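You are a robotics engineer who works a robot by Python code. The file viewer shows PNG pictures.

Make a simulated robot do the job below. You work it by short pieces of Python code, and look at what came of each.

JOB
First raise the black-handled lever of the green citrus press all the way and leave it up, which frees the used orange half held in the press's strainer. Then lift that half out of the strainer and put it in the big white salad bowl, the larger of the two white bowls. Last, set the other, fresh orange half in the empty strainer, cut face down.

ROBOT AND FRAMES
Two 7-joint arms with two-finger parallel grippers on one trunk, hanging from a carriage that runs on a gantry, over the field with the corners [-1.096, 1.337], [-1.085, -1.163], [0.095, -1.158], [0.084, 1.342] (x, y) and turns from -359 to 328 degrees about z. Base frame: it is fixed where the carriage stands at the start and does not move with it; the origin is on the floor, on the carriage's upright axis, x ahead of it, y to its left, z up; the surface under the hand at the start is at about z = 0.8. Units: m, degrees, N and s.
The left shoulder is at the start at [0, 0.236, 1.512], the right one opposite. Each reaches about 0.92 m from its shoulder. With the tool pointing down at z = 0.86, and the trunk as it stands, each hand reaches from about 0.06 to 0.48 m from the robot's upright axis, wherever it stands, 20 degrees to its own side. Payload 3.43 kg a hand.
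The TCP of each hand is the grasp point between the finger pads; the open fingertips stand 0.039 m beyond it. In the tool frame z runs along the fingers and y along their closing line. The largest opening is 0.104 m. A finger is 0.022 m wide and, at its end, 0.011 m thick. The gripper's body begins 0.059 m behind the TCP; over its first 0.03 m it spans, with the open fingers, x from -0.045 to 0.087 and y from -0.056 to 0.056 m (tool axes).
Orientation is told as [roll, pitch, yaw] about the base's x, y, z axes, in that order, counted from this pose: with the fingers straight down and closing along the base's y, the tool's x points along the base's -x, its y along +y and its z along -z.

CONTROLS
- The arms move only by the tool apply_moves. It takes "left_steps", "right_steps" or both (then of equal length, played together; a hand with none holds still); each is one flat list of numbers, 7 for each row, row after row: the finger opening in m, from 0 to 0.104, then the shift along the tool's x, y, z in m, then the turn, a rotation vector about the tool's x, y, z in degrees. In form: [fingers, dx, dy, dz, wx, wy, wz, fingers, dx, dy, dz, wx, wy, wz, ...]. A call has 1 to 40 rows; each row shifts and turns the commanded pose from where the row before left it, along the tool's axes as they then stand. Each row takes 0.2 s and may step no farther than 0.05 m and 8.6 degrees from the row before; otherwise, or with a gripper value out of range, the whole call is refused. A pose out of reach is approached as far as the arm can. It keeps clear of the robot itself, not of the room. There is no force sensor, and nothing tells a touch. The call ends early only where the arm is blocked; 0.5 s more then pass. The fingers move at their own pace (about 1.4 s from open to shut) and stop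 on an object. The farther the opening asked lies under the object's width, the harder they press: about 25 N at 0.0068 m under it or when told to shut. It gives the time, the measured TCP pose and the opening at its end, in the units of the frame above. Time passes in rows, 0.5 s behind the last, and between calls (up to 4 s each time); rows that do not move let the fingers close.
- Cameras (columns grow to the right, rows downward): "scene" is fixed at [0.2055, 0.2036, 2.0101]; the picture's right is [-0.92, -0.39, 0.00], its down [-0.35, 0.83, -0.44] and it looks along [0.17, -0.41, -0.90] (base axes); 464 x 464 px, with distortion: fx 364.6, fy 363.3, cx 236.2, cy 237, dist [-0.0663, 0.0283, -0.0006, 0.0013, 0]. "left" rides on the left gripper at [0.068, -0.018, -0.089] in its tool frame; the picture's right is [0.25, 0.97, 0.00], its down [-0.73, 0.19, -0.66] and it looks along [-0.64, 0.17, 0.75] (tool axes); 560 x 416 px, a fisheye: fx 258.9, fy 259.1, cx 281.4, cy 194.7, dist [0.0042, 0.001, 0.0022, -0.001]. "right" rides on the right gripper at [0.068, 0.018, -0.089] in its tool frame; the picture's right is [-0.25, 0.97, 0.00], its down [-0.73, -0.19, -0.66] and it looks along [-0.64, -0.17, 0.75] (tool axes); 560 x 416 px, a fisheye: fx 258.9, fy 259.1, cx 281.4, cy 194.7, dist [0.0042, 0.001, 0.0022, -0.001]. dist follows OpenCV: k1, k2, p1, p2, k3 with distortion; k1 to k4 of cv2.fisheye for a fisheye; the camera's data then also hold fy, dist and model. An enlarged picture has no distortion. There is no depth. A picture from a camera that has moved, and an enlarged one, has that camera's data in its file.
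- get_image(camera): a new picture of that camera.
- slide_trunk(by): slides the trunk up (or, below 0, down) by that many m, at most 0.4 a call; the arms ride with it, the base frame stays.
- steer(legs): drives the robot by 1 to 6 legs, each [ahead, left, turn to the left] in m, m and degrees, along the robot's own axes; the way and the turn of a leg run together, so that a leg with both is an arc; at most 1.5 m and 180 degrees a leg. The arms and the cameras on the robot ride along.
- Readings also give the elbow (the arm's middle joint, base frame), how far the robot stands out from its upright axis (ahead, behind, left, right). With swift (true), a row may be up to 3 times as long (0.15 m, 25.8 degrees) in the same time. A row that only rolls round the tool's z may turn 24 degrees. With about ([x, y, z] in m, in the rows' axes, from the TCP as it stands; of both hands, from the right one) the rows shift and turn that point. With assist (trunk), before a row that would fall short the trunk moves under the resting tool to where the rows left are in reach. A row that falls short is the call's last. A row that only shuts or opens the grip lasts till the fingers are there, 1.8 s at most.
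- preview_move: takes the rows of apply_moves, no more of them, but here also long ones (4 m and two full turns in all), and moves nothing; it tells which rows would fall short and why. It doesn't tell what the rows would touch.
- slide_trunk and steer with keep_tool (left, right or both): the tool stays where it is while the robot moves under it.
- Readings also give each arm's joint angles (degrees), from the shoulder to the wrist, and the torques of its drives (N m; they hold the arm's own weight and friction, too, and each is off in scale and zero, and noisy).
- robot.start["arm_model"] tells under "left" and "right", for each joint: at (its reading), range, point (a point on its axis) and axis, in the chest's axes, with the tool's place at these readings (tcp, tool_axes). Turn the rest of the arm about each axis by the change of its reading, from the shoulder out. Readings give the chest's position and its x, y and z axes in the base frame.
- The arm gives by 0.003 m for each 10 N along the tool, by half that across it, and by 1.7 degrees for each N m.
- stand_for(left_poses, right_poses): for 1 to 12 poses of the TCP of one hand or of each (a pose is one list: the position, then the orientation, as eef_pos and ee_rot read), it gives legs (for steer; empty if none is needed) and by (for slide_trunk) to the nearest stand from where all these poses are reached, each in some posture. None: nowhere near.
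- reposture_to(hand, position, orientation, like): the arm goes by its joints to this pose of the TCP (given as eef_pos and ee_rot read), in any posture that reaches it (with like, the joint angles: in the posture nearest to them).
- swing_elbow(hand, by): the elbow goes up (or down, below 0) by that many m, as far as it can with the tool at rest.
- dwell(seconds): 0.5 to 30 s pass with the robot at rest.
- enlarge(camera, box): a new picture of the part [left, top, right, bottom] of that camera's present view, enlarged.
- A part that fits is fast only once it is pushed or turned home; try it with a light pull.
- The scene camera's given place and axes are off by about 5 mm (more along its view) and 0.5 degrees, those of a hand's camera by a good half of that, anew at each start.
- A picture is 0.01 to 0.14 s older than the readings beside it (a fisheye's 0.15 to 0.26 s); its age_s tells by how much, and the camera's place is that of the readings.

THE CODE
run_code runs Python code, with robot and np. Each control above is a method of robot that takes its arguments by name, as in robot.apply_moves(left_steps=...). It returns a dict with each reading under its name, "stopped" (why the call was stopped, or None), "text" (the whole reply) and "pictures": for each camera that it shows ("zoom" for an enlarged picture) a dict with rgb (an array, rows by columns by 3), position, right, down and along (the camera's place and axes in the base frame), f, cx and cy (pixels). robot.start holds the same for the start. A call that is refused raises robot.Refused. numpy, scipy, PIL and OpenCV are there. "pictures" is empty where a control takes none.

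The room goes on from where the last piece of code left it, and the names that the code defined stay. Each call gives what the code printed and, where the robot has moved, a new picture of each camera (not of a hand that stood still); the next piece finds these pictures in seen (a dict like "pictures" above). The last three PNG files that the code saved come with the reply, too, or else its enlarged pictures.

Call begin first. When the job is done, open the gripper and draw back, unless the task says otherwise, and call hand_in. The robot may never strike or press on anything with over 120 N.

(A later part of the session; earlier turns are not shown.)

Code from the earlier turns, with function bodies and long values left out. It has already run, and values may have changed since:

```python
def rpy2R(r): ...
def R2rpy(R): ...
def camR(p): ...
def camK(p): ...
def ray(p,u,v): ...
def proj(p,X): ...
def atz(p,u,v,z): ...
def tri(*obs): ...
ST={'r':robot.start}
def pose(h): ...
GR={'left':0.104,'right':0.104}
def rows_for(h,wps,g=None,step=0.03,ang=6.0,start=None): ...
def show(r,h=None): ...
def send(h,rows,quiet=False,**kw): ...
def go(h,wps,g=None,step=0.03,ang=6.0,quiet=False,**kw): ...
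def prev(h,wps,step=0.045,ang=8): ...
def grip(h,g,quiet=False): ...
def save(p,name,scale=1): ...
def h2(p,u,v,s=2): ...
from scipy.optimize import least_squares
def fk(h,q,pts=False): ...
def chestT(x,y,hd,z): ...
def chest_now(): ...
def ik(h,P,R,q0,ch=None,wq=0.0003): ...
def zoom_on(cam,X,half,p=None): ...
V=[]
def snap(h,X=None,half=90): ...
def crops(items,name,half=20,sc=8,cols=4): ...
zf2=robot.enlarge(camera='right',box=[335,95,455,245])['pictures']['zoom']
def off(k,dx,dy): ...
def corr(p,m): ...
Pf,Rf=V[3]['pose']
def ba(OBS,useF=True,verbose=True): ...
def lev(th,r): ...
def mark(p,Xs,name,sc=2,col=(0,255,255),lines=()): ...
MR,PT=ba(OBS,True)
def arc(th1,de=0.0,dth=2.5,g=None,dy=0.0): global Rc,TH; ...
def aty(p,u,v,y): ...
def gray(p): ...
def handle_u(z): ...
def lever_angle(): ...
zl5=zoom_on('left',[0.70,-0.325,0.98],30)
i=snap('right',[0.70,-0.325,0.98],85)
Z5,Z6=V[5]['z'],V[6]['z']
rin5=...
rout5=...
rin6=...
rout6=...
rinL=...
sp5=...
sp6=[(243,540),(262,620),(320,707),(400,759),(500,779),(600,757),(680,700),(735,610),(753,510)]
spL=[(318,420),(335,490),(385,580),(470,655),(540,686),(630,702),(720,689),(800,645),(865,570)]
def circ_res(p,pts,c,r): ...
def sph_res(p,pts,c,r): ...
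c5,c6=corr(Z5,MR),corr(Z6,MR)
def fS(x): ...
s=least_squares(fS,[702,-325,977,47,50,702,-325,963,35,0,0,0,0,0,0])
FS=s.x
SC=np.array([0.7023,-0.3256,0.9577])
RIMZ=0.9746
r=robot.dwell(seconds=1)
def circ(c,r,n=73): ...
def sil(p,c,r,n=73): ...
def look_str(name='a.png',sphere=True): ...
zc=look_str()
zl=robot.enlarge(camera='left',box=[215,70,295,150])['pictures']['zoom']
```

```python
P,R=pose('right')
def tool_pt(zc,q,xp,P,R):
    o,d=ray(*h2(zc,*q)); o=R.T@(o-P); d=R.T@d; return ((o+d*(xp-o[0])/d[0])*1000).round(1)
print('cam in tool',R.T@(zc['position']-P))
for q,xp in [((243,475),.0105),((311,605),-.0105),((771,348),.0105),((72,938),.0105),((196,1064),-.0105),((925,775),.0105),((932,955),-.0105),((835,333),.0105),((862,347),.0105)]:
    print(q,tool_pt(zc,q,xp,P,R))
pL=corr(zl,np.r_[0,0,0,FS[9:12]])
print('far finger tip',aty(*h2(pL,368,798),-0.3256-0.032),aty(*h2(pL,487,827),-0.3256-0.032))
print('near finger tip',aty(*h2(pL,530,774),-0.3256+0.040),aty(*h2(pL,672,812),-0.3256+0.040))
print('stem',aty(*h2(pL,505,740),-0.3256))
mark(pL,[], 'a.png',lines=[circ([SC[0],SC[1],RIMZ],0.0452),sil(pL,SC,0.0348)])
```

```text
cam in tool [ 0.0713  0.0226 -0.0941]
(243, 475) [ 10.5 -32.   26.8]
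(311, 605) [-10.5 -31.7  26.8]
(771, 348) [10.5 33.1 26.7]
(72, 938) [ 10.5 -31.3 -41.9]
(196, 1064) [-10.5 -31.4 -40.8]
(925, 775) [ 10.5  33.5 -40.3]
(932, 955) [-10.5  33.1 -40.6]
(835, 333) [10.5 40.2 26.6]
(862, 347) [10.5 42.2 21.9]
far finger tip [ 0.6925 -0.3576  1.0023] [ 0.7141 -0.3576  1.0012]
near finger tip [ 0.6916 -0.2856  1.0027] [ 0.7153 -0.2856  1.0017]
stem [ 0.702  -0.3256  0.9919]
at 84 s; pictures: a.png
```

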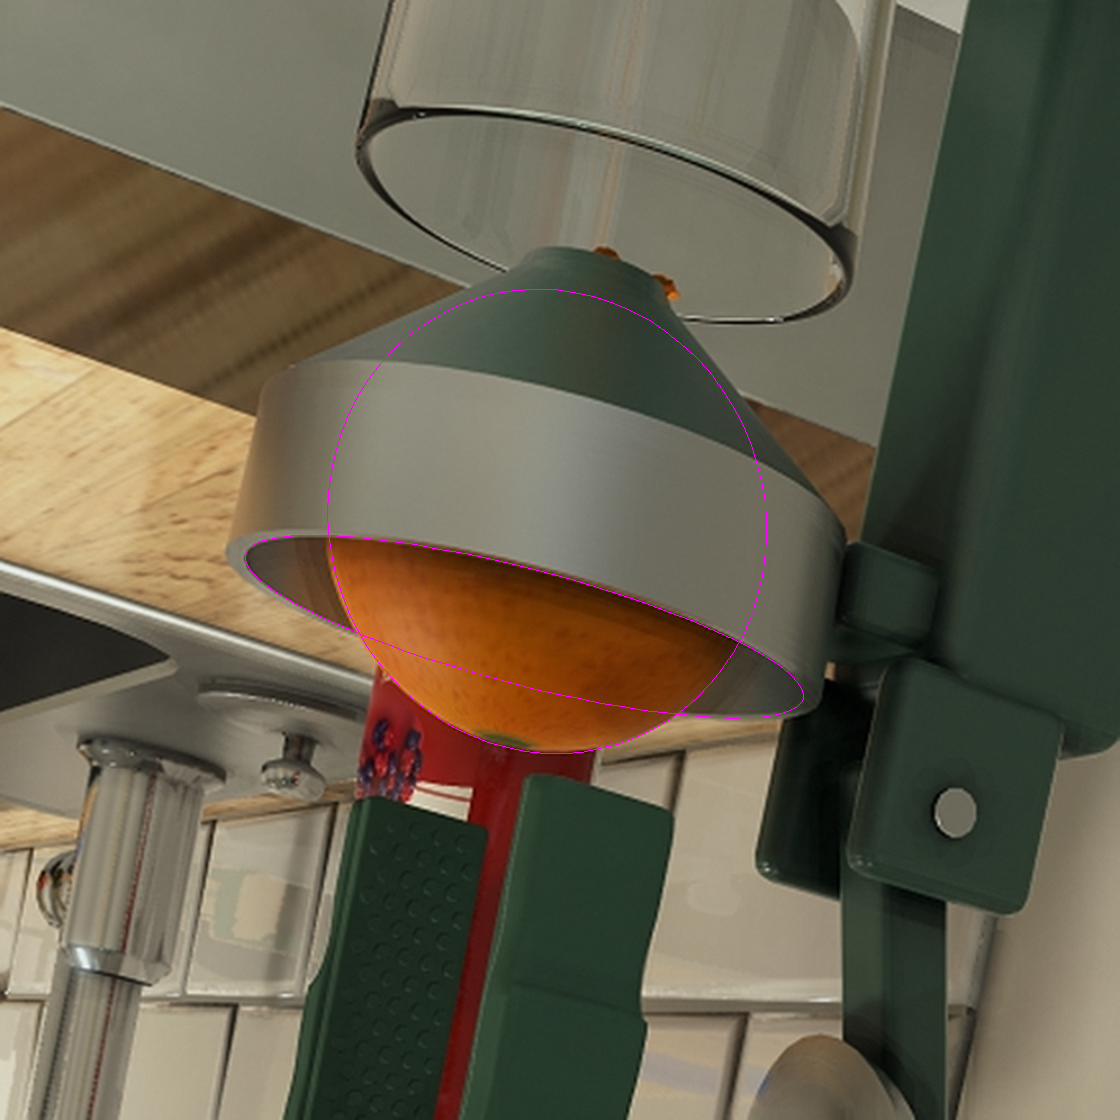

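```python
def rel(h,d,n=1,g=None,quiet=True):
    P,R=pose(h); g=GR[h] if g is None else g
    return send(h,[[g,*(R.T@np.array(d,float)/n),0,0,0]]*n,quiet)
r=grip('right',0.067)
r=rel('right',[-0.001,0.0005,-0.022],5)
r=robot.dwell(seconds=0.7); ST['r']=r; show(r,'right')
def look_str(name='a.png',sphere=True,lname='b.png'):
    z=robot.enlarge(camera='right',box=[175,50,395,270])['pictures']['zoom']; zc=corr(z,MR); P,R=pose('right'); w=ST['r']['right_width']
    tips=[P+R@[sx*0.0105,sy*(w/2+0.0005)+0.0006,0.0268+(w-0.064)*0.18] for sx in(1,-1) for sy in (1,-1)]
    mark(zc,tips,name,lines=[circ([SC[0],SC[1],RIMZ],0.0452)]+([sil(zc,SC,0.0348)] if sphere else []))
    zl=robot.enlarge(camera='left',box=[215,70,295,150])['pictures']['zoom']; pL=corr(zl,np.r_[0,0,0,FS[9:12]])
    mark(pL,tips,lname,lines=[circ([SC[0],SC[1],RIMZ],0.0452)])
    return zc,pL
zc,pL=look_str()
```

```text
right [0.7037, -0.3262, 1.0306] [0.2, 0.0, -0.1] w 0.0669 
  q [32.1, 7.1, 32.7, 55.5, 39.5, -117.3, 38.2] 
  tq [1.32, 21.75, 13.03, 12.87, 0.0, -0.07, 0.05] elbow [0.3249, -0.3176, 1.2461]
stopped None t 85.0 base [0.0509, -0.114, 30.7] chest [0.0525, -0.1095, 1.5082]
right [0.7024, -0.3279, 1.0094] [0.2, 0.0, -0.1] w 0.0669 
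  q [32.1, 7.8, 30.5, 54.3, 37.3, -113.3, 35.9] 
  tq [1.46, 21.61, 12.95, 12.8, 0.0, -0.09, 0.05] elbow [0.325, -0.3156, 1.246]
stopped None t 87.1 base [0.0509, -0.114, 30.7] chest [0.0525, -0.1095, 1.5082]
at 87 s; pictures: scene, right, a.png, b.png
```

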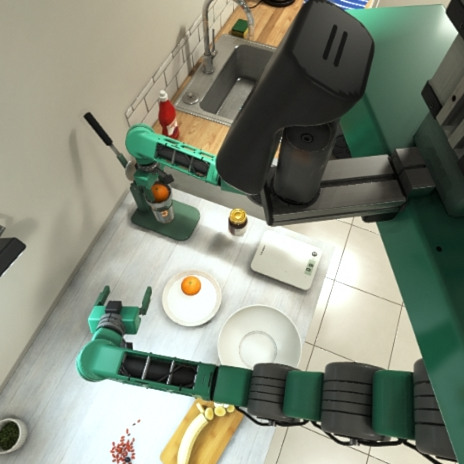

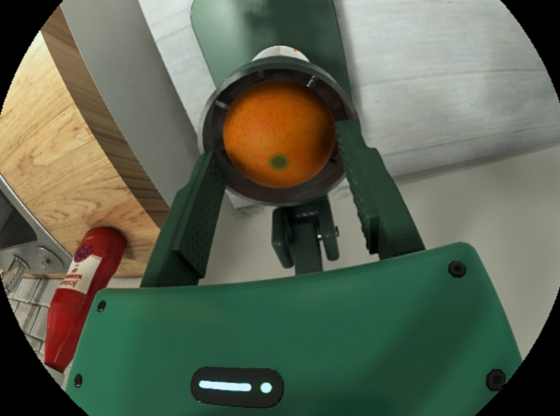

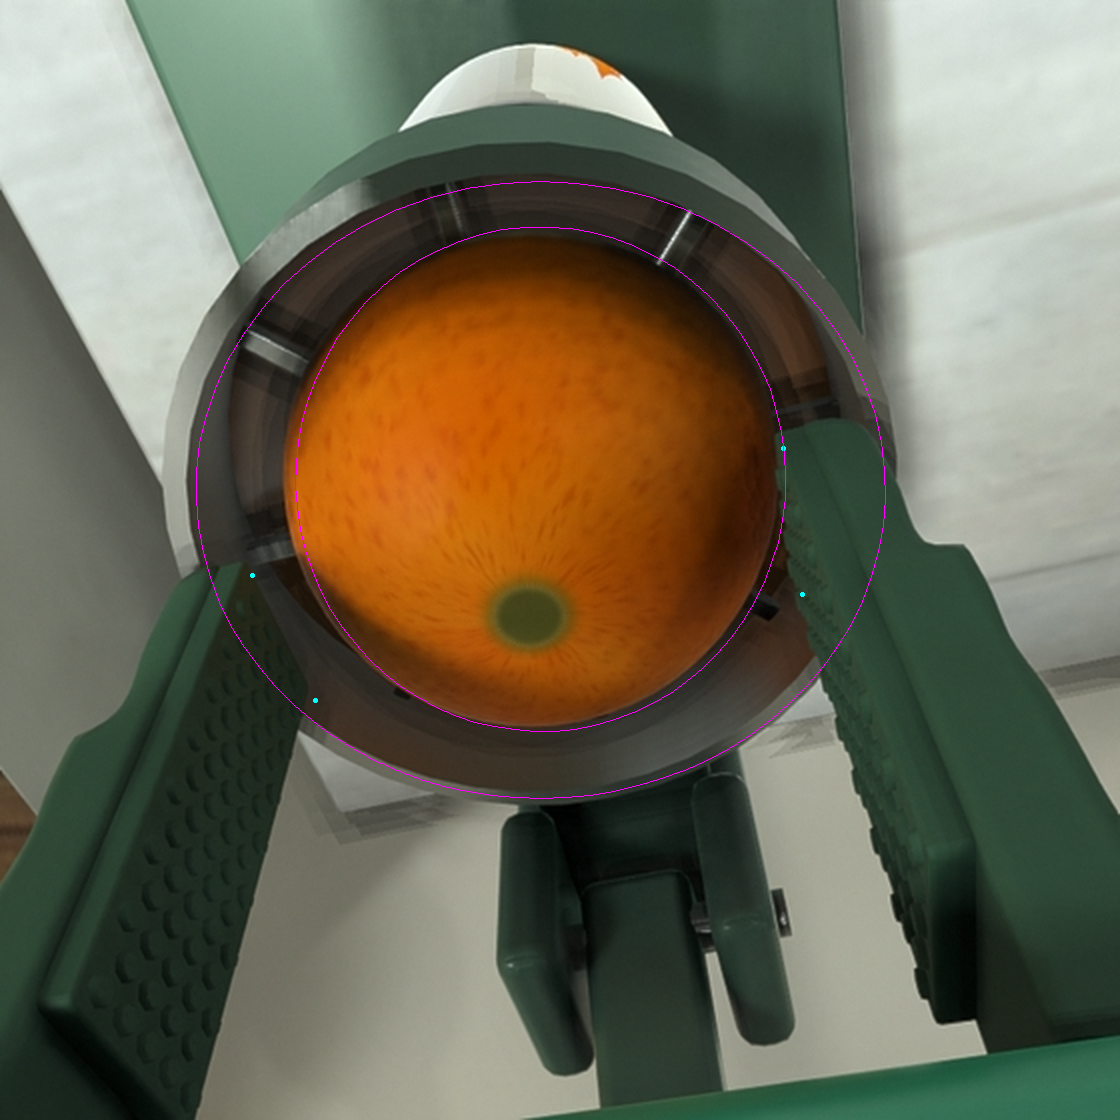

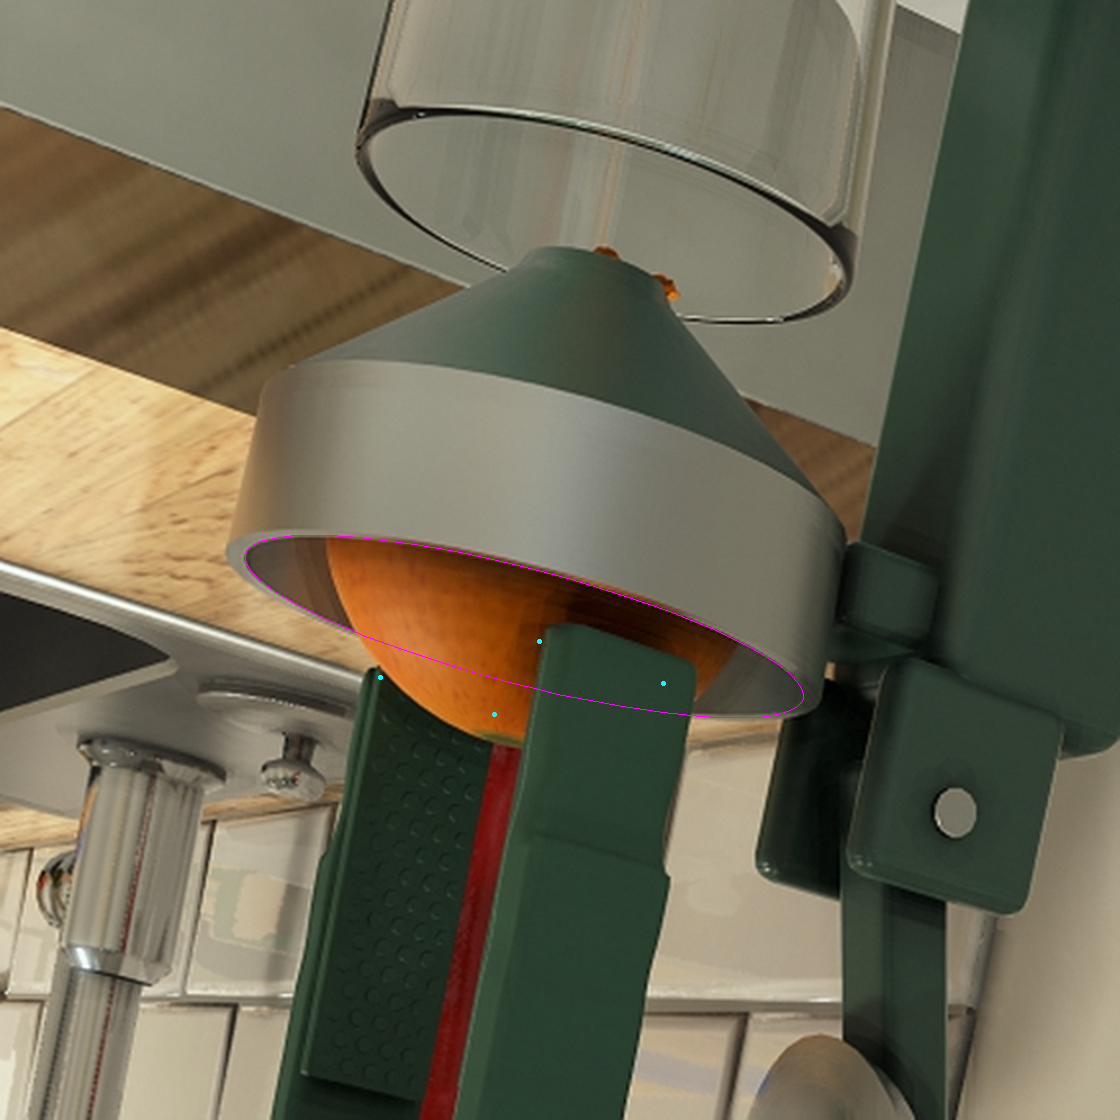

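```python
def fit_rim(zc,pts,r=0.0452):
    s=least_squares(lambda x:circ_res(zc,pts,x/1000,r),[702,-325,975],diff_step=1e-4); return s.x/1000,np.round(s.fun,1)
def fit_sph(zc,pts,r=0.0348,c0=None):
    s=least_squares(lambda x:sph_res(zc,pts,x/1000,r),(SC if c0 is None else np.array(c0))*1000); return s.x/1000,np.round(s.fun,1)
def fit_tips(zc,qa,qb,w,R):
    # near tip corners of the -y and +y pads; returns the middle of the tips' edges
    oa,da=ray(*h2(zc,*qa)); ob,db=ray(*h2(zc,*qb))
    t=np.linalg.lstsq(np.c_[-da,db],R[:,1]*(w+0.0012),rcond=None)[0]
    return oa+(da*t[0]+db*t[1])/2-R[:,0]*0.0105
P,R=pose('right')
rc,e=fit_rim(zc,[(187,480),(200,385),(260,290),(375,205),(510,174),(640,190),(750,248),(835,340),(790,705),(690,768),(540,798),(420,781),(330,735)]); print(rc,e)
sc,e=fit_sph(zc,[(285,475),(310,375),(390,283),(520,236),(650,262),(730,330),(745,610),(660,693),(530,727),(410,692),(320,590)]); print(sc,e)
tp=fit_tips(zc,(247,561),(777,434),0.0669,R); print(tp,'tips-rim',tp-rc,'tips-sph',tp-sc)
print('left cam near tip',aty(*h2(pL,556,624),-0.3256+0.041),aty(*h2(pL,693,663),-0.3256+0.041))
```

```text
[ 0.7011 -0.3264  0.9756] [-0.4  0.3  0.1  0.3  0.2  0.1 -0.4 -0.4  0.7  0.3 -0.1 -0.1 -0.6]
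[ 0.7029 -0.3267  0.9562] [ 0.9  0.5 -0.4 -0.6 -0.1  0.2  0.5 -0.  -0.4 -0.3 -0.4]
[ 0.7013 -0.3276  0.9802] tips-rim [ 0.0001 -0.0012  0.0046] tips-sph [-0.0016 -0.0009  0.024 ]
left cam near tip [ 0.6906 -0.2846  0.9808] [ 0.7133 -0.2846  0.9797]
at 87 s; pictures: none, as the robot has not moved
```

```python
r=rel('right',[0.0005,0.001,0],1,quiet=False)
for dz in (-0.004,-0.0035,-0.003):
    r=rel('right',[0,0,dz],2,quiet=False)
    if r['right_joint torques'][3]<10.8: break
r=robot.dwell(seconds=0.5); ST['r']=r; show(r,'right')
zc,pL=look_str()
```

```text
right [0.7024, -0.3259, 1.008] [0.2, 0.0, -0.1] w 0.0669 
  q [32.0, 7.9, 30.3, 54.1, 37.2, -113.0, 36.0] 
  tq [0.92, 22.21, 12.57, 12.73, -0.03, -0.01, 0.05] elbow [0.3249, -0.3191, 1.2455]
stopped None t 87.7 base [0.0509, -0.114, 30.7] chest [0.0525, -0.1094, 1.5082]
right [0.7016, -0.3263, 1.0048] [0.2, 0.0, -0.1] w 0.0669 
  q [31.9, 8.2, 29.9, 53.8, 36.8, -112.4, 35.6] 
  tq [1.02, 21.48, 13.04, 13.03, -0.01, -0.03, 0.1] elbow [0.3248, -0.3173, 1.245]
stopped None t 88.4 base [0.0509, -0.114, 30.7] chest [0.0525, -0.1095, 1.5082]
right [0.7041, -0.3247, 1.0054] [0.1, -0.1, -0.1] w 0.0663 
  q [31.9, 8.5, 29.7, 53.6, 36.6, -112.1, 35.6] 
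  tq [1.34, 20.33, 11.17, 10.48, 0.07, 0.65, 0.05] elbow [0.3276, -0.3146, 1.2439]
stopped None t 89.0 base [0.0509, -0.114, 30.7] chest [0.0525, -0.1096, 1.5084]
right [0.7041, -0.3247, 1.0054] [0.1, 0.0, -0.1] w 0.0663 
  q [31.9, 8.5, 29.7, 53.5, 36.7, -112.2, 35.6] 
  tq [1.35, 19.82, 11.24, 10.76, 0.05, 0.76, 0.04] elbow [0.3258, -0.3165, 1.245]
stopped None t 89.5 base [0.0509, -0.114, 30.7] chest [0.0525, -0.1096, 1.5082]
at 89 s; pictures: scene, right, a.png, b.png
```

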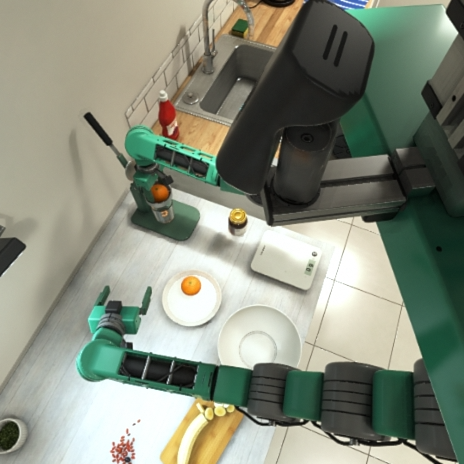

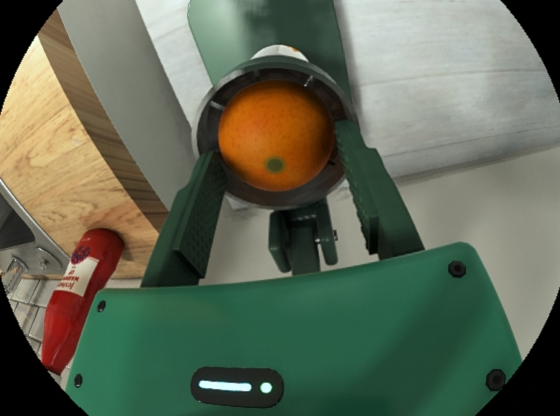

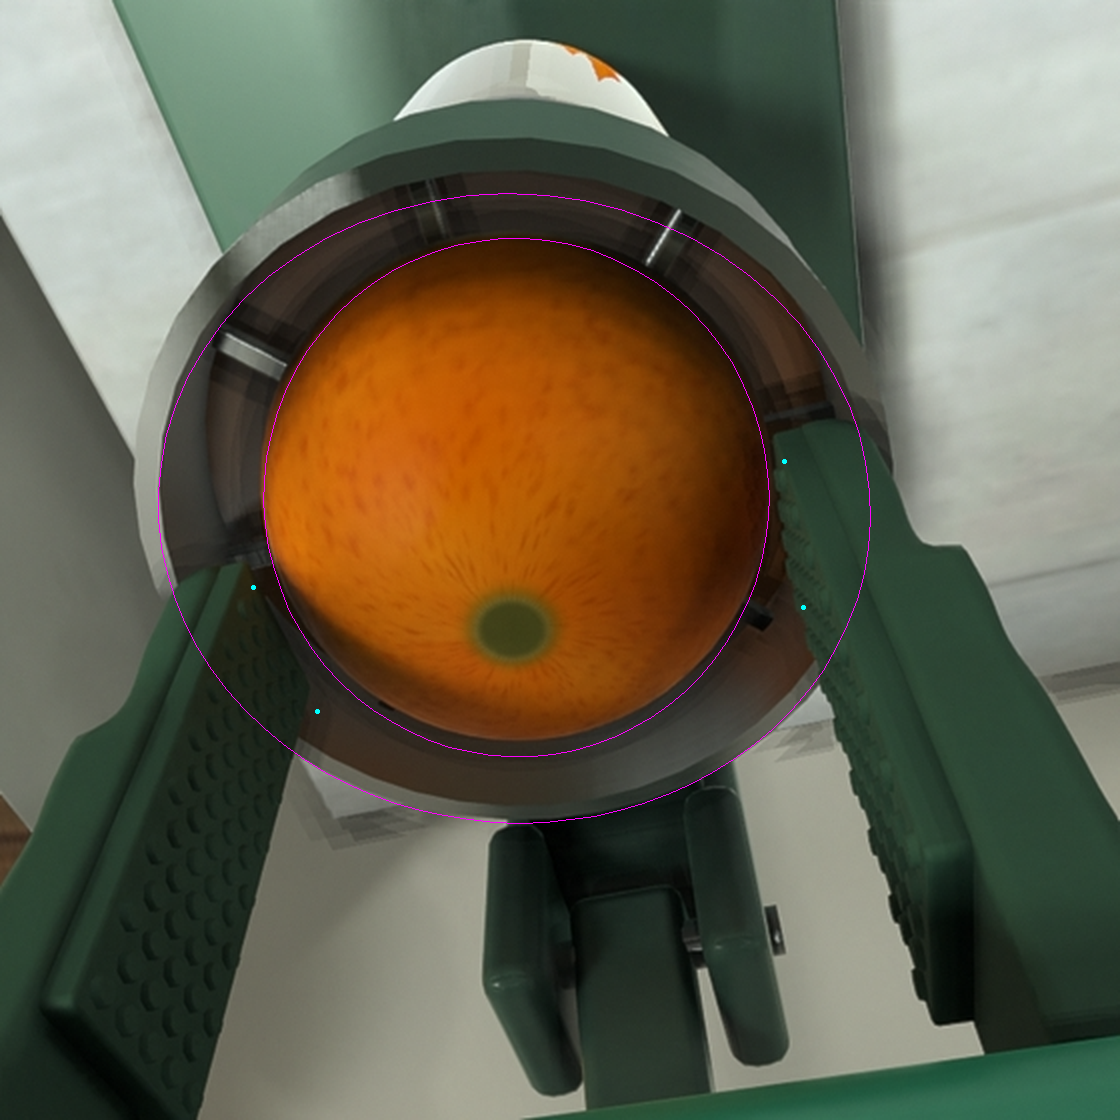

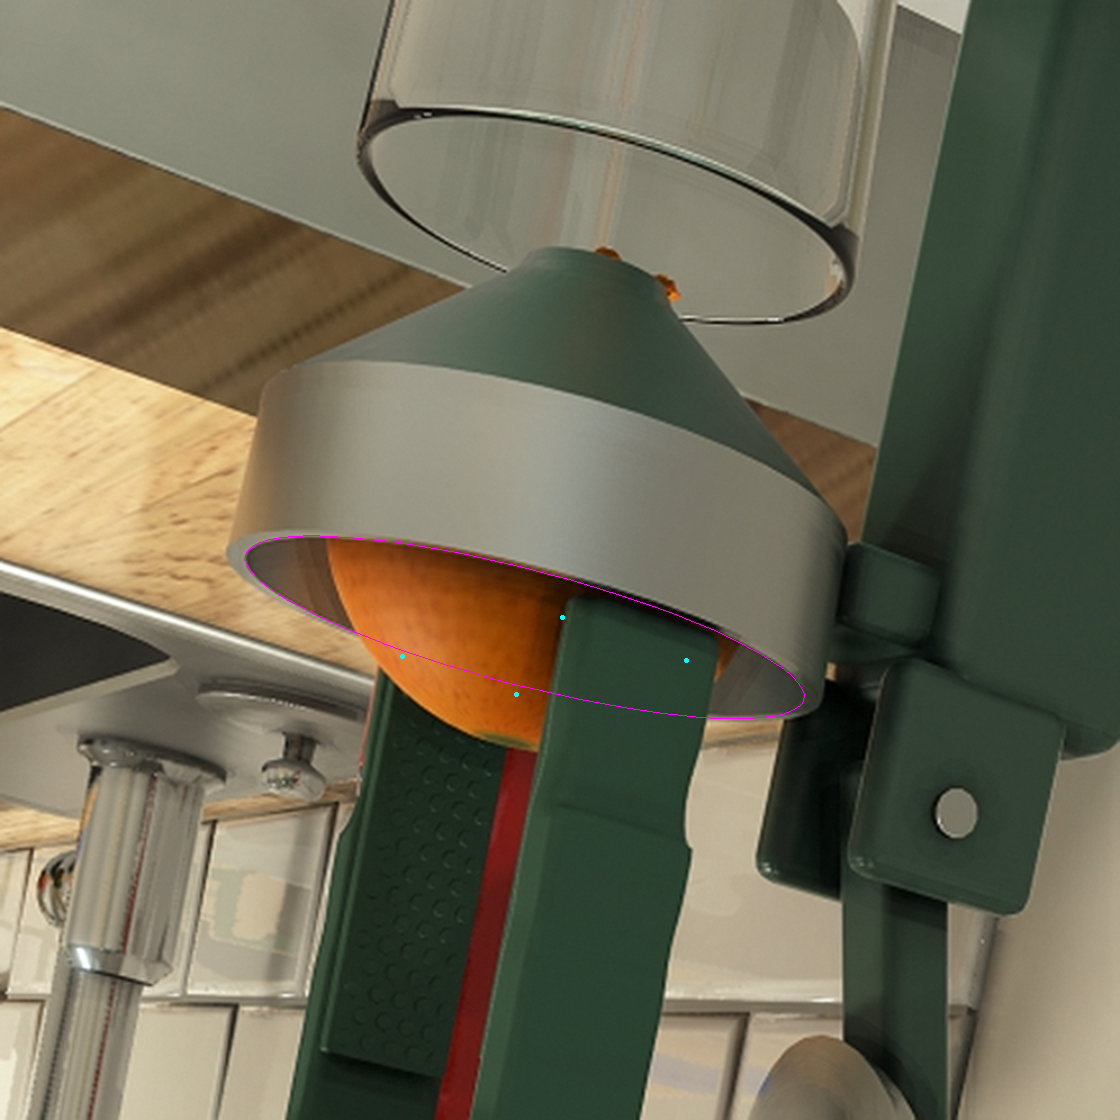

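```python
from scipy.ndimage import map_coordinates
P,R=pose('right')
rc,e=fit_rim(zc,[(161,485),(178,380),(240,282),(360,200),(495,171),(630,187),(740,243),(830,335),(790,695),(690,765),(540,805),(420,790),(320,750)]); print(rc,e)
sc,e=fit_sph(zc,[(263,490),(290,385),(370,290),(510,240),(640,266),(720,335),(735,625),(650,705),(520,739),(400,708),(300,600)]); print(sc,e)
tp=fit_tips(zc,(248,560),(774,434),0.0663,R); print(tp,'tips-rim',tp-rc,'tips-sph',tp-sc)
print('left cam near tip',aty(*h2(pL,575,597),-0.3256+0.042),aty(*h2(pL,715,635),-0.3256+0.042))
r=rel('right',[0,0,0.005],2,quiet=False)
r=grip('right',0.070,True); r=grip('right',0.065)
r=robot.dwell(seconds=0.5); ST['r']=r; show(r,'right')
zc,pL=look_str()
```

```text
[ 0.7005 -0.3249  0.9725] [ 0.   0.2  0.1 -0.1 -0.3 -0.  -0.1  0.4  0.1 -0.3  0.  -0.2  0.1]
[ 0.7027 -0.3253  0.9543] [ 1.2  0.3 -0.5 -0.7 -0.   0.3  0.6 -0.1 -0.6 -0.3 -0.3]
[ 0.7021 -0.3246  0.9746] tips-rim [0.0016 0.0003 0.002 ] tips-sph [-0.0006  0.0007  0.0203]
left cam near tip [ 0.6922 -0.2836  0.9764] [ 0.7154 -0.2836  0.9748]
right [0.7036, -0.3259, 1.0083] [0.2, 0.0, -0.1] w 0.0669 
  q [31.9, 8.2, 30.2, 53.8, 37.1, -112.8, 35.9] 
  tq [1.22, 21.04, 13.05, 13.12, 0.06, -0.18, 0.09] elbow [0.3268, -0.3197, 1.2456]
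stopped None t 90.2 base [0.0509, -0.114, 30.7] chest [0.0526, -0.1095, 1.5082]
right [0.7035, -0.3259, 1.0082] [0.2, 0.0, -0.1] w 0.0647 
  q [31.9, 8.2, 30.2, 53.8, 37.1, -112.8, 35.9] 
  tq [1.31, 21.58, 12.79, 12.86, -0.01, -0.08, 0.04] elbow [0.3268, -0.3197, 1.2456]
stopped None t 91.7 base [0.0509, -0.114, 30.7] chest [0.0525, -0.1095, 1.5082]
right [0.7035, -0.3259, 1.0082] [0.2, 0.0, -0.1] w 0.0647 
  q [31.9, 8.2, 30.2, 53.8, 37.1, -112.8, 35.9] 
  tq [1.39, 21.78, 12.69, 12.88, 0.01, -0.09, 0.03] elbow [0.3268, -0.3197, 1.2456]
stopped None t 92.2 base [0.0509, -0.114, 30.7] chest [0.0525, -0.1095, 1.5082]
at 92 s; pictures: scene, right, a.png, b.png
```

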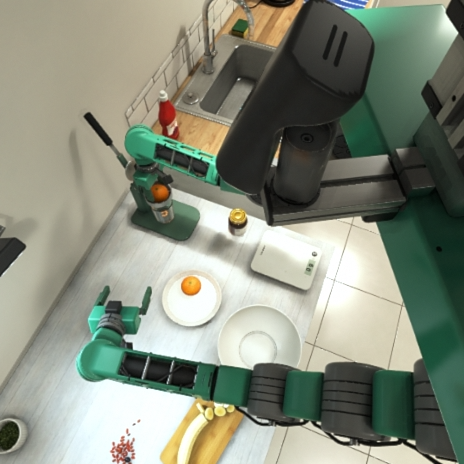

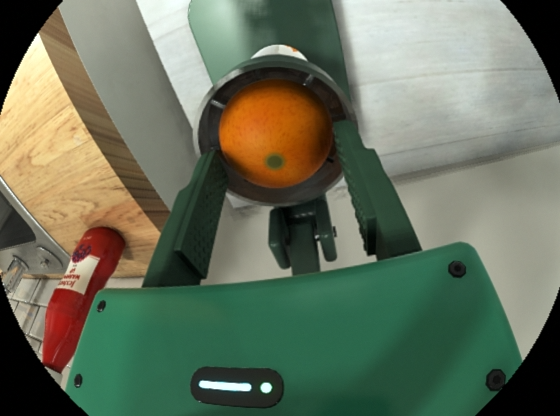

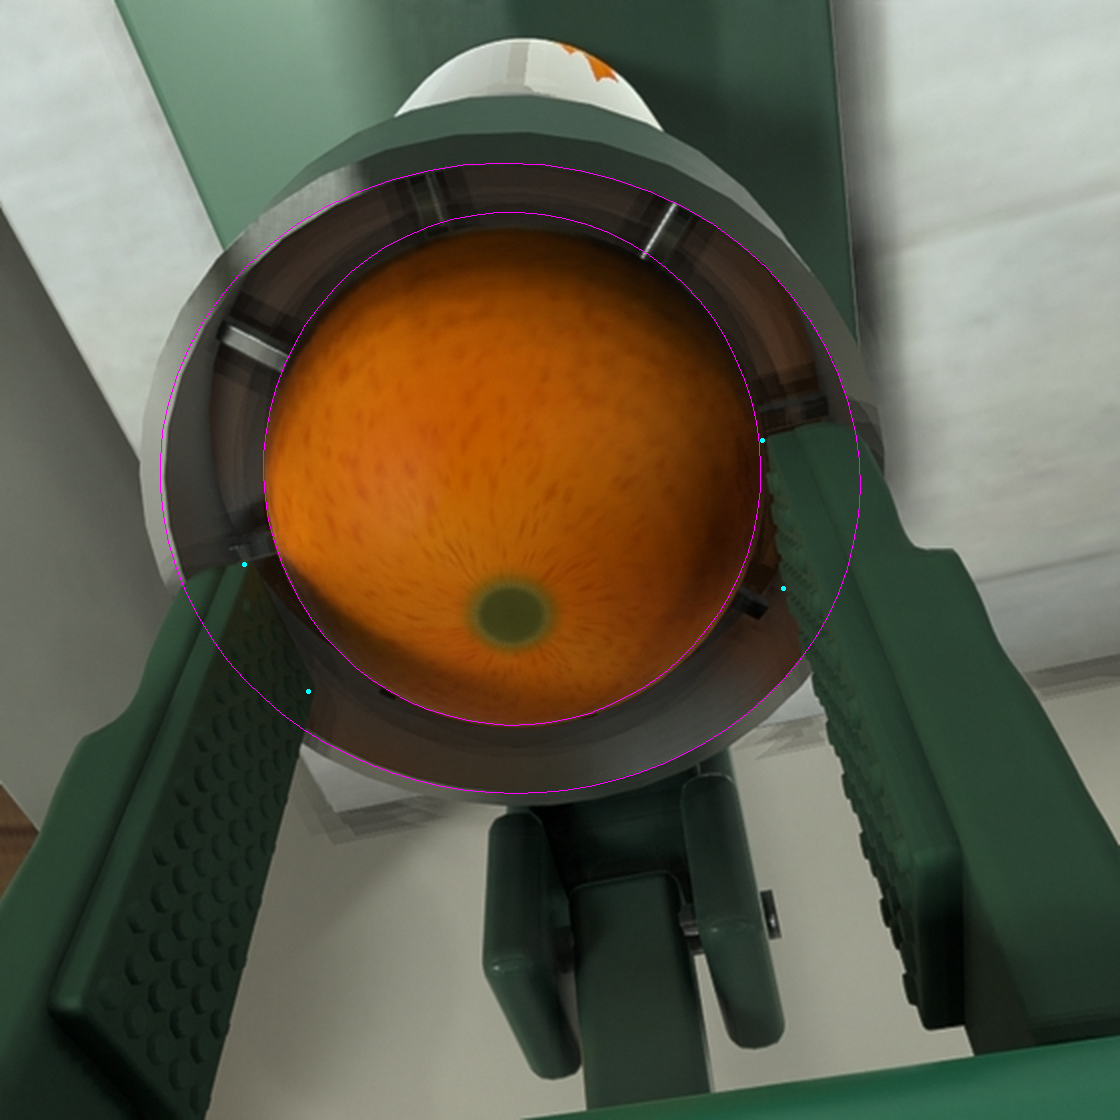

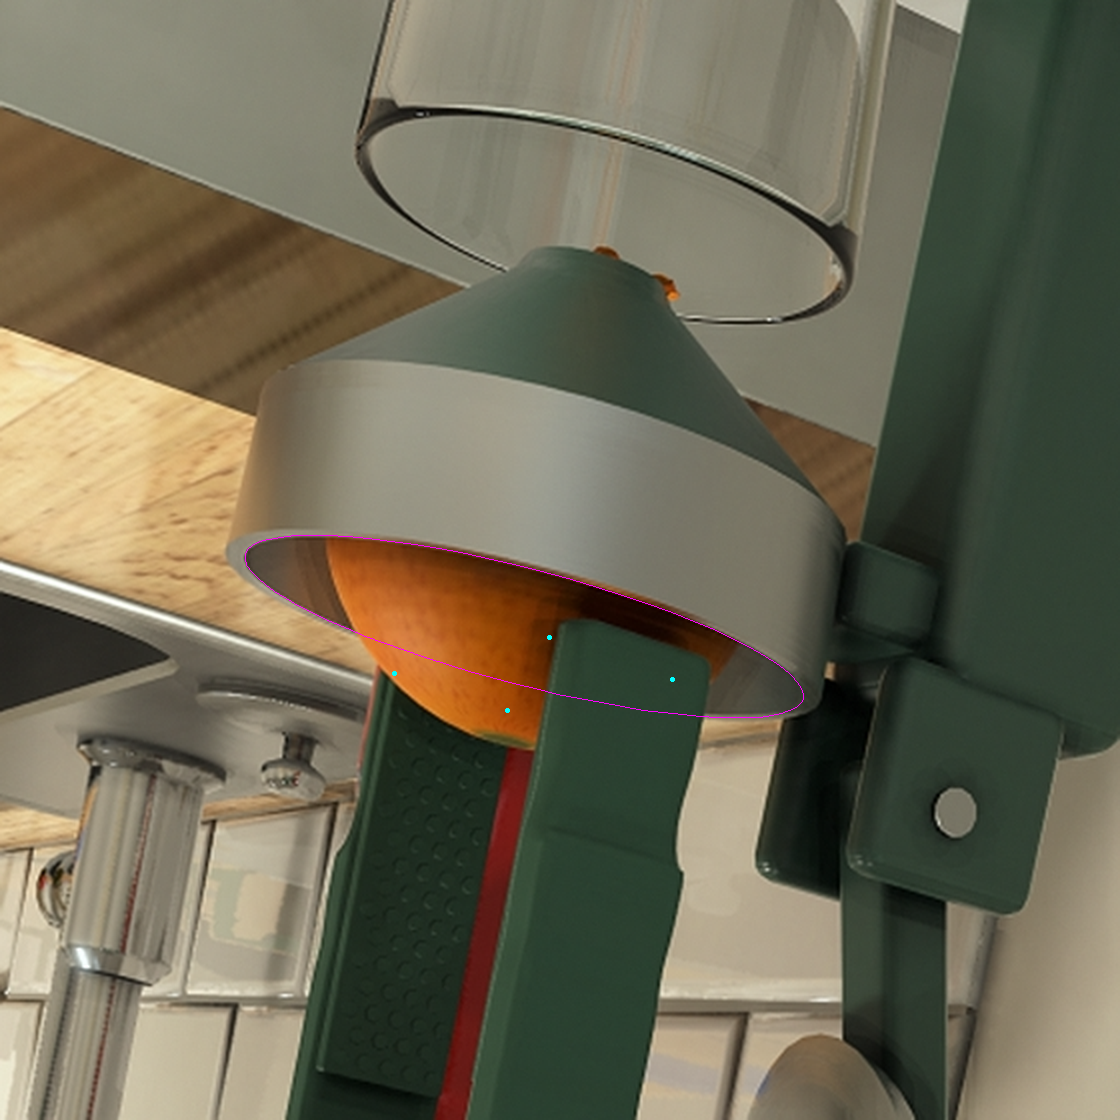

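```python
r=rel('right',[-0.0012,-0.0006,0],1,quiet=False)
for dz in (-0.003,-0.0025,-0.002,-0.002):
    r=rel('right',[0,0,dz],2,quiet=False)
    if r['right_joint torques'][3]<11.6: break
r=robot.dwell(seconds=0.5); ST['r']=r; show(r,'right')
zc,pL=look_str()
```

```text
right [0.7024, -0.3253, 1.008] [0.2, 0.0, -0.1] w 0.0647 
  q [32.0, 8.0, 30.4, 54.0, 37.1, -112.9, 35.9] 
  tq [1.65, 21.38, 13.02, 13.09, 0.04, -0.07, 0.02] elbow [0.3271, -0.3173, 1.2438]
stopped None t 92.7 base [0.0509, -0.114, 30.7] chest [0.0524, -0.1095, 1.5082]
right [0.7034, -0.3266, 1.0044] [0.2, 0.0, -0.1] w 0.0647 
  q [32.0, 8.1, 30.0, 53.8, 36.8, -112.3, 35.6] 
  tq [1.31, 21.19, 12.74, 12.78, -0.06, 0.04, -0.01] elbow [0.3226, -0.3189, 1.2451]
stopped None t 93.3 base [0.0509, -0.114, 30.7] chest [0.0525, -0.1095, 1.5082]
right [0.7033, -0.3267, 1.0039] [0.1, -0.1, -0.1] w 0.0643 
  q [32.0, 8.0, 30.0, 53.9, 36.6, -112.1, 35.5] 
  tq [2.14, 19.42, 11.77, 11.39, -0.12, 0.01, -0.03] elbow [0.3226, -0.3189, 1.2451]
stopped None t 94.0 base [0.0509, -0.114, 30.7] chest [0.0527, -0.1095, 1.5083]
right [0.7015, -0.3255, 1.0037] [0.0, -0.1, -0.2] w 0.0643 
  q [32.0, 7.9, 30.0, 53.9, 36.6, -112.0, 35.5] 
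  tq [1.86, 19.54, 11.76, 11.41, -0.13, -0.08, 0.01] elbow [0.3254, -0.3155, 1.2437]
stopped None t 94.5 base [0.0509, -0.114, 30.7] chest [0.0527, -0.1095, 1.5082]
at 94 s; pictures: scene, right, a.png, b.png
```

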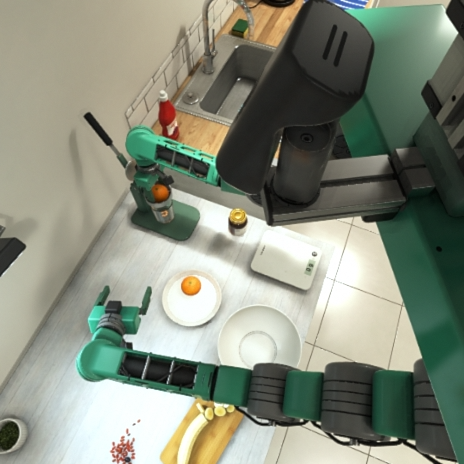

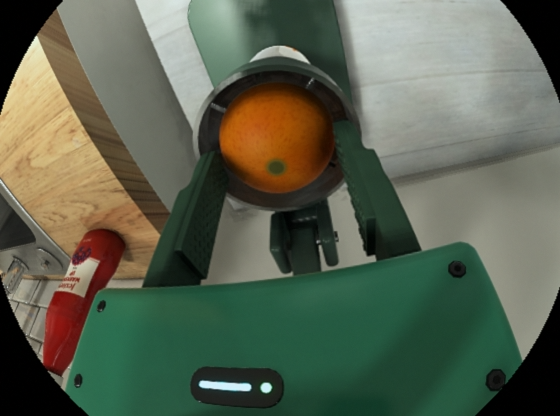

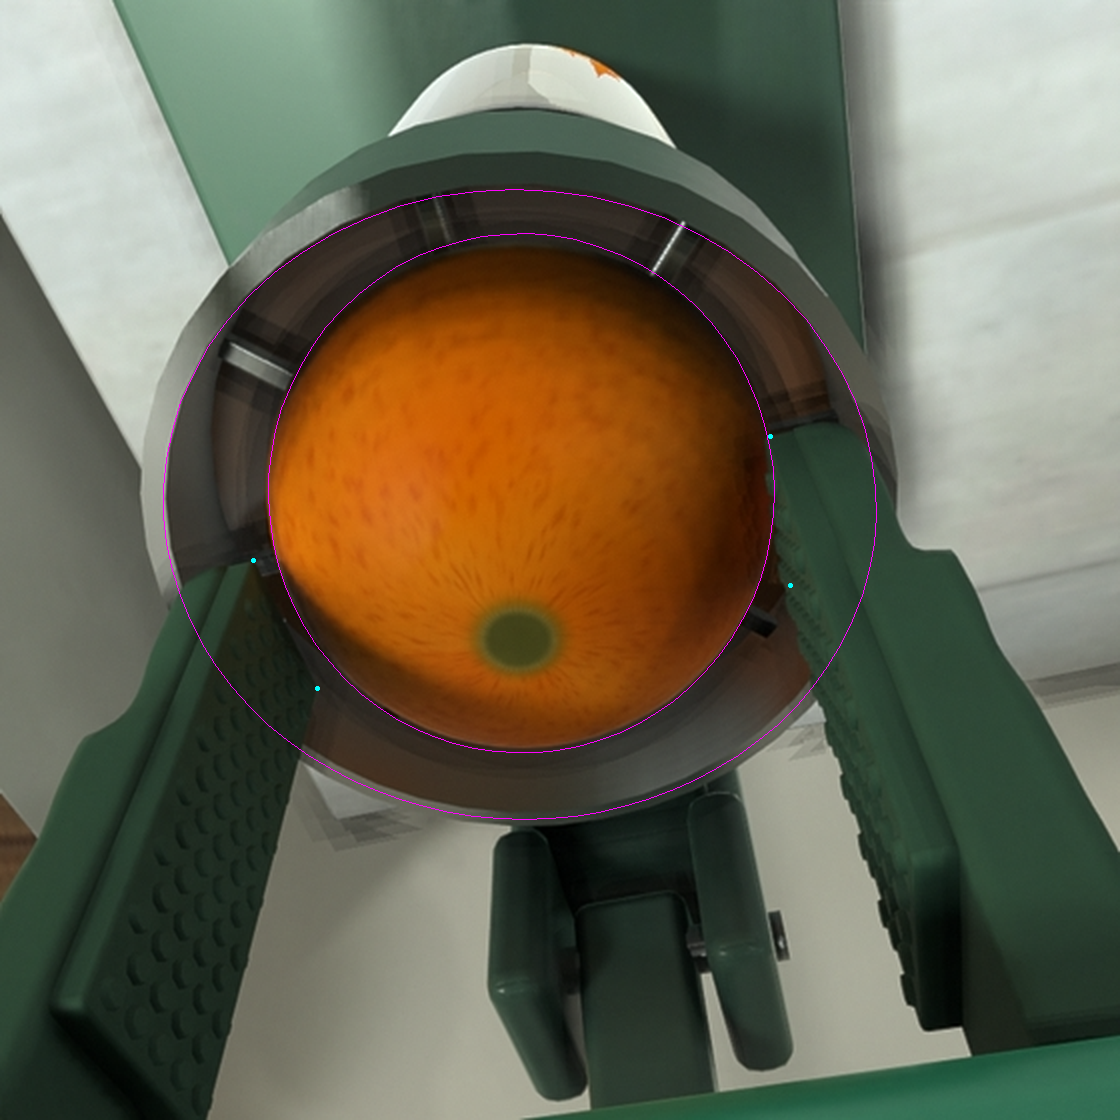

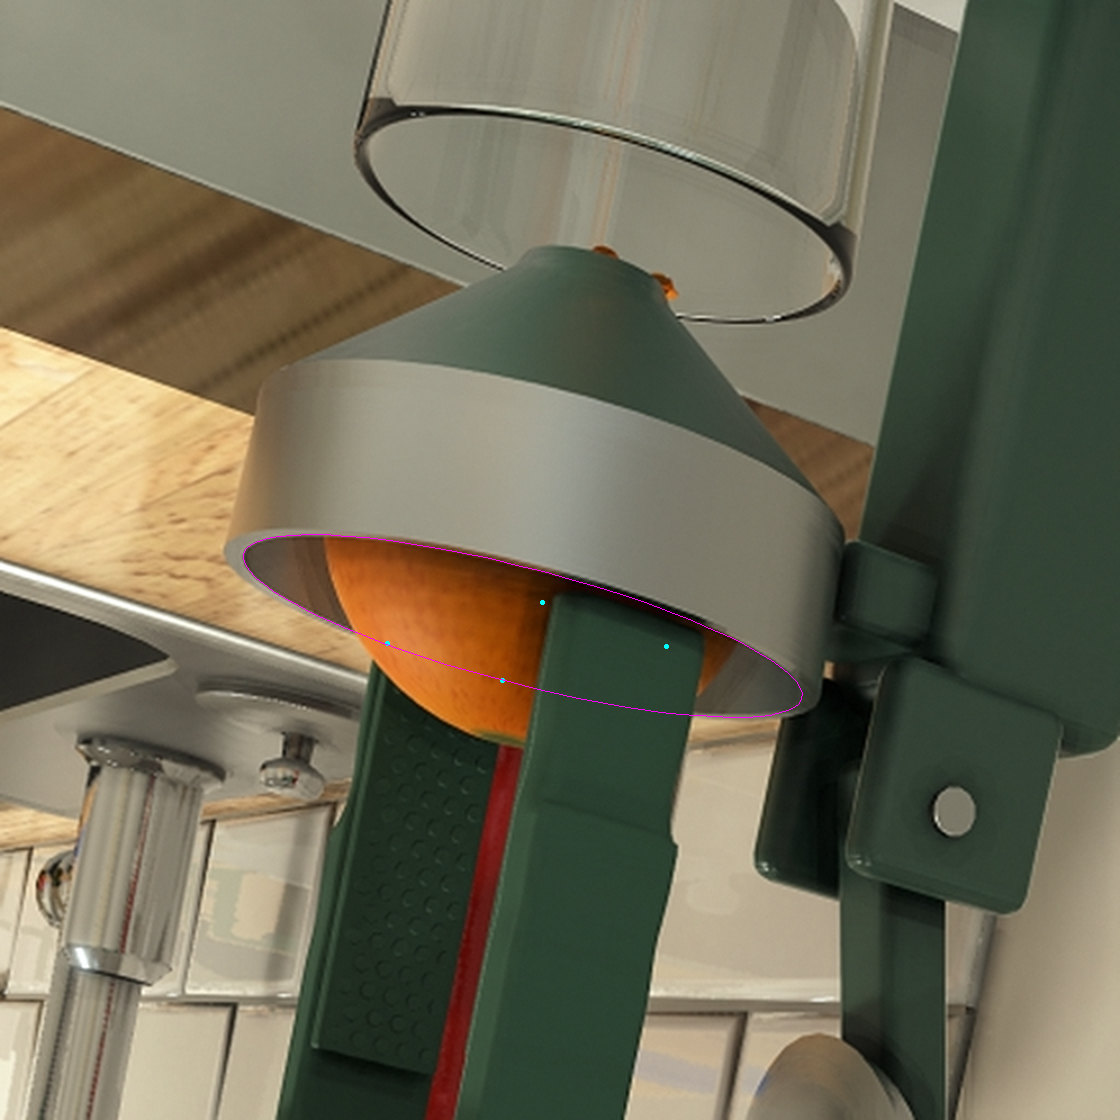

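```python
P,R=pose('right')
rc,e=fit_rim(zc,[(168,495),(183,395),(245,298),(365,216),(510,187),(640,203),(750,260),(835,350),(795,705),(695,778),(540,819),(420,802),(320,758)]); print(rc,e)
tp=fit_tips(zc,(253,563),(767,436),0.0643,R); print(tp,'tips-rim',tp-rc)
r=rel('right',[0,0,0.004],2)
r=grip('right',0.068,True); r=grip('right',0.0637)
r=rel('right',[0,0.0005,0],1)
for dz in (-0.0025,-0.002,-0.002,-0.0015):
    r=rel('right',[0,0,dz],2,quiet=False)
    if r['right_joint torques'][3]<11.8: break
r=robot.dwell(seconds=0.5); ST['r']=r; show(r,'right')
zc,pL=look_str()
```

```text
[ 0.702  -0.3252  0.9744] [-0.3  0.2  0.1 -0.  -0.3  0.1 -0.   0.1 -0.2 -0.1  0.4 -0.  -0.1]
[ 0.702  -0.3253  0.976 ] tips-rim [-0.     -0.0001  0.0017]
right [0.7017, -0.3258, 1.0083] [0.1, 0.0, -0.2] w 0.0783 
  q [32.0, 7.7, 30.4, 54.1, 37.0, -112.7, 35.8] 
  tq [0.76, 21.62, 12.08, 11.73, -0.05, 0.22, 0.04] elbow [0.3221, -0.3163, 1.2418]
stopped None t 97.3 base [0.0509, -0.114, 30.7] chest [0.0525, -0.1095, 1.5082]
right [0.7019, -0.3251, 1.004] [0.0, 0.0, -0.2] w 0.0638 
  q [32.0, 8.0, 30.1, 53.7, 36.7, -112.2, 35.5] 
  tq [0.96, 21.92, 12.43, 12.03, -0.07, 0.13, 0.05] elbow [0.3262, -0.3163, 1.2425]
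stopped None t 98.6 base [0.0509, -0.114, 30.7] chest [0.0524, -0.1095, 1.5082]
right [0.7023, -0.3251, 1.0037] [-0.2, 0.1, -0.2] w 0.0635 
  q [31.9, 8.1, 30.0, 53.7, 36.4, -112.0, 35.7] 
  tq [0.7, 19.33, 11.87, 11.68, 0.1, 0.37, 0.03] elbow [0.3262, -0.3163, 1.2425]
stopped None t 99.1 base [0.0509, -0.114, 30.7] chest [0.0525, -0.1095, 1.5083]
right [0.7023, -0.325, 1.0036] [-0.3, 0.1, -0.2] w 0.0641 
  q [31.8, 8.0, 30.0, 53.7, 36.3, -112.0, 35.7] 
  tq [0.96, 19.97, 11.89, 11.42, 0.2, 0.38, -0.04] elbow [0.3262, -0.3163, 1.2425]
stopped None t 99.6 base [0.0509, -0.114, 30.7] chest [0.0526, -0.1096, 1.5082]
at 100 s; pictures: scene, a.png, b.png
```

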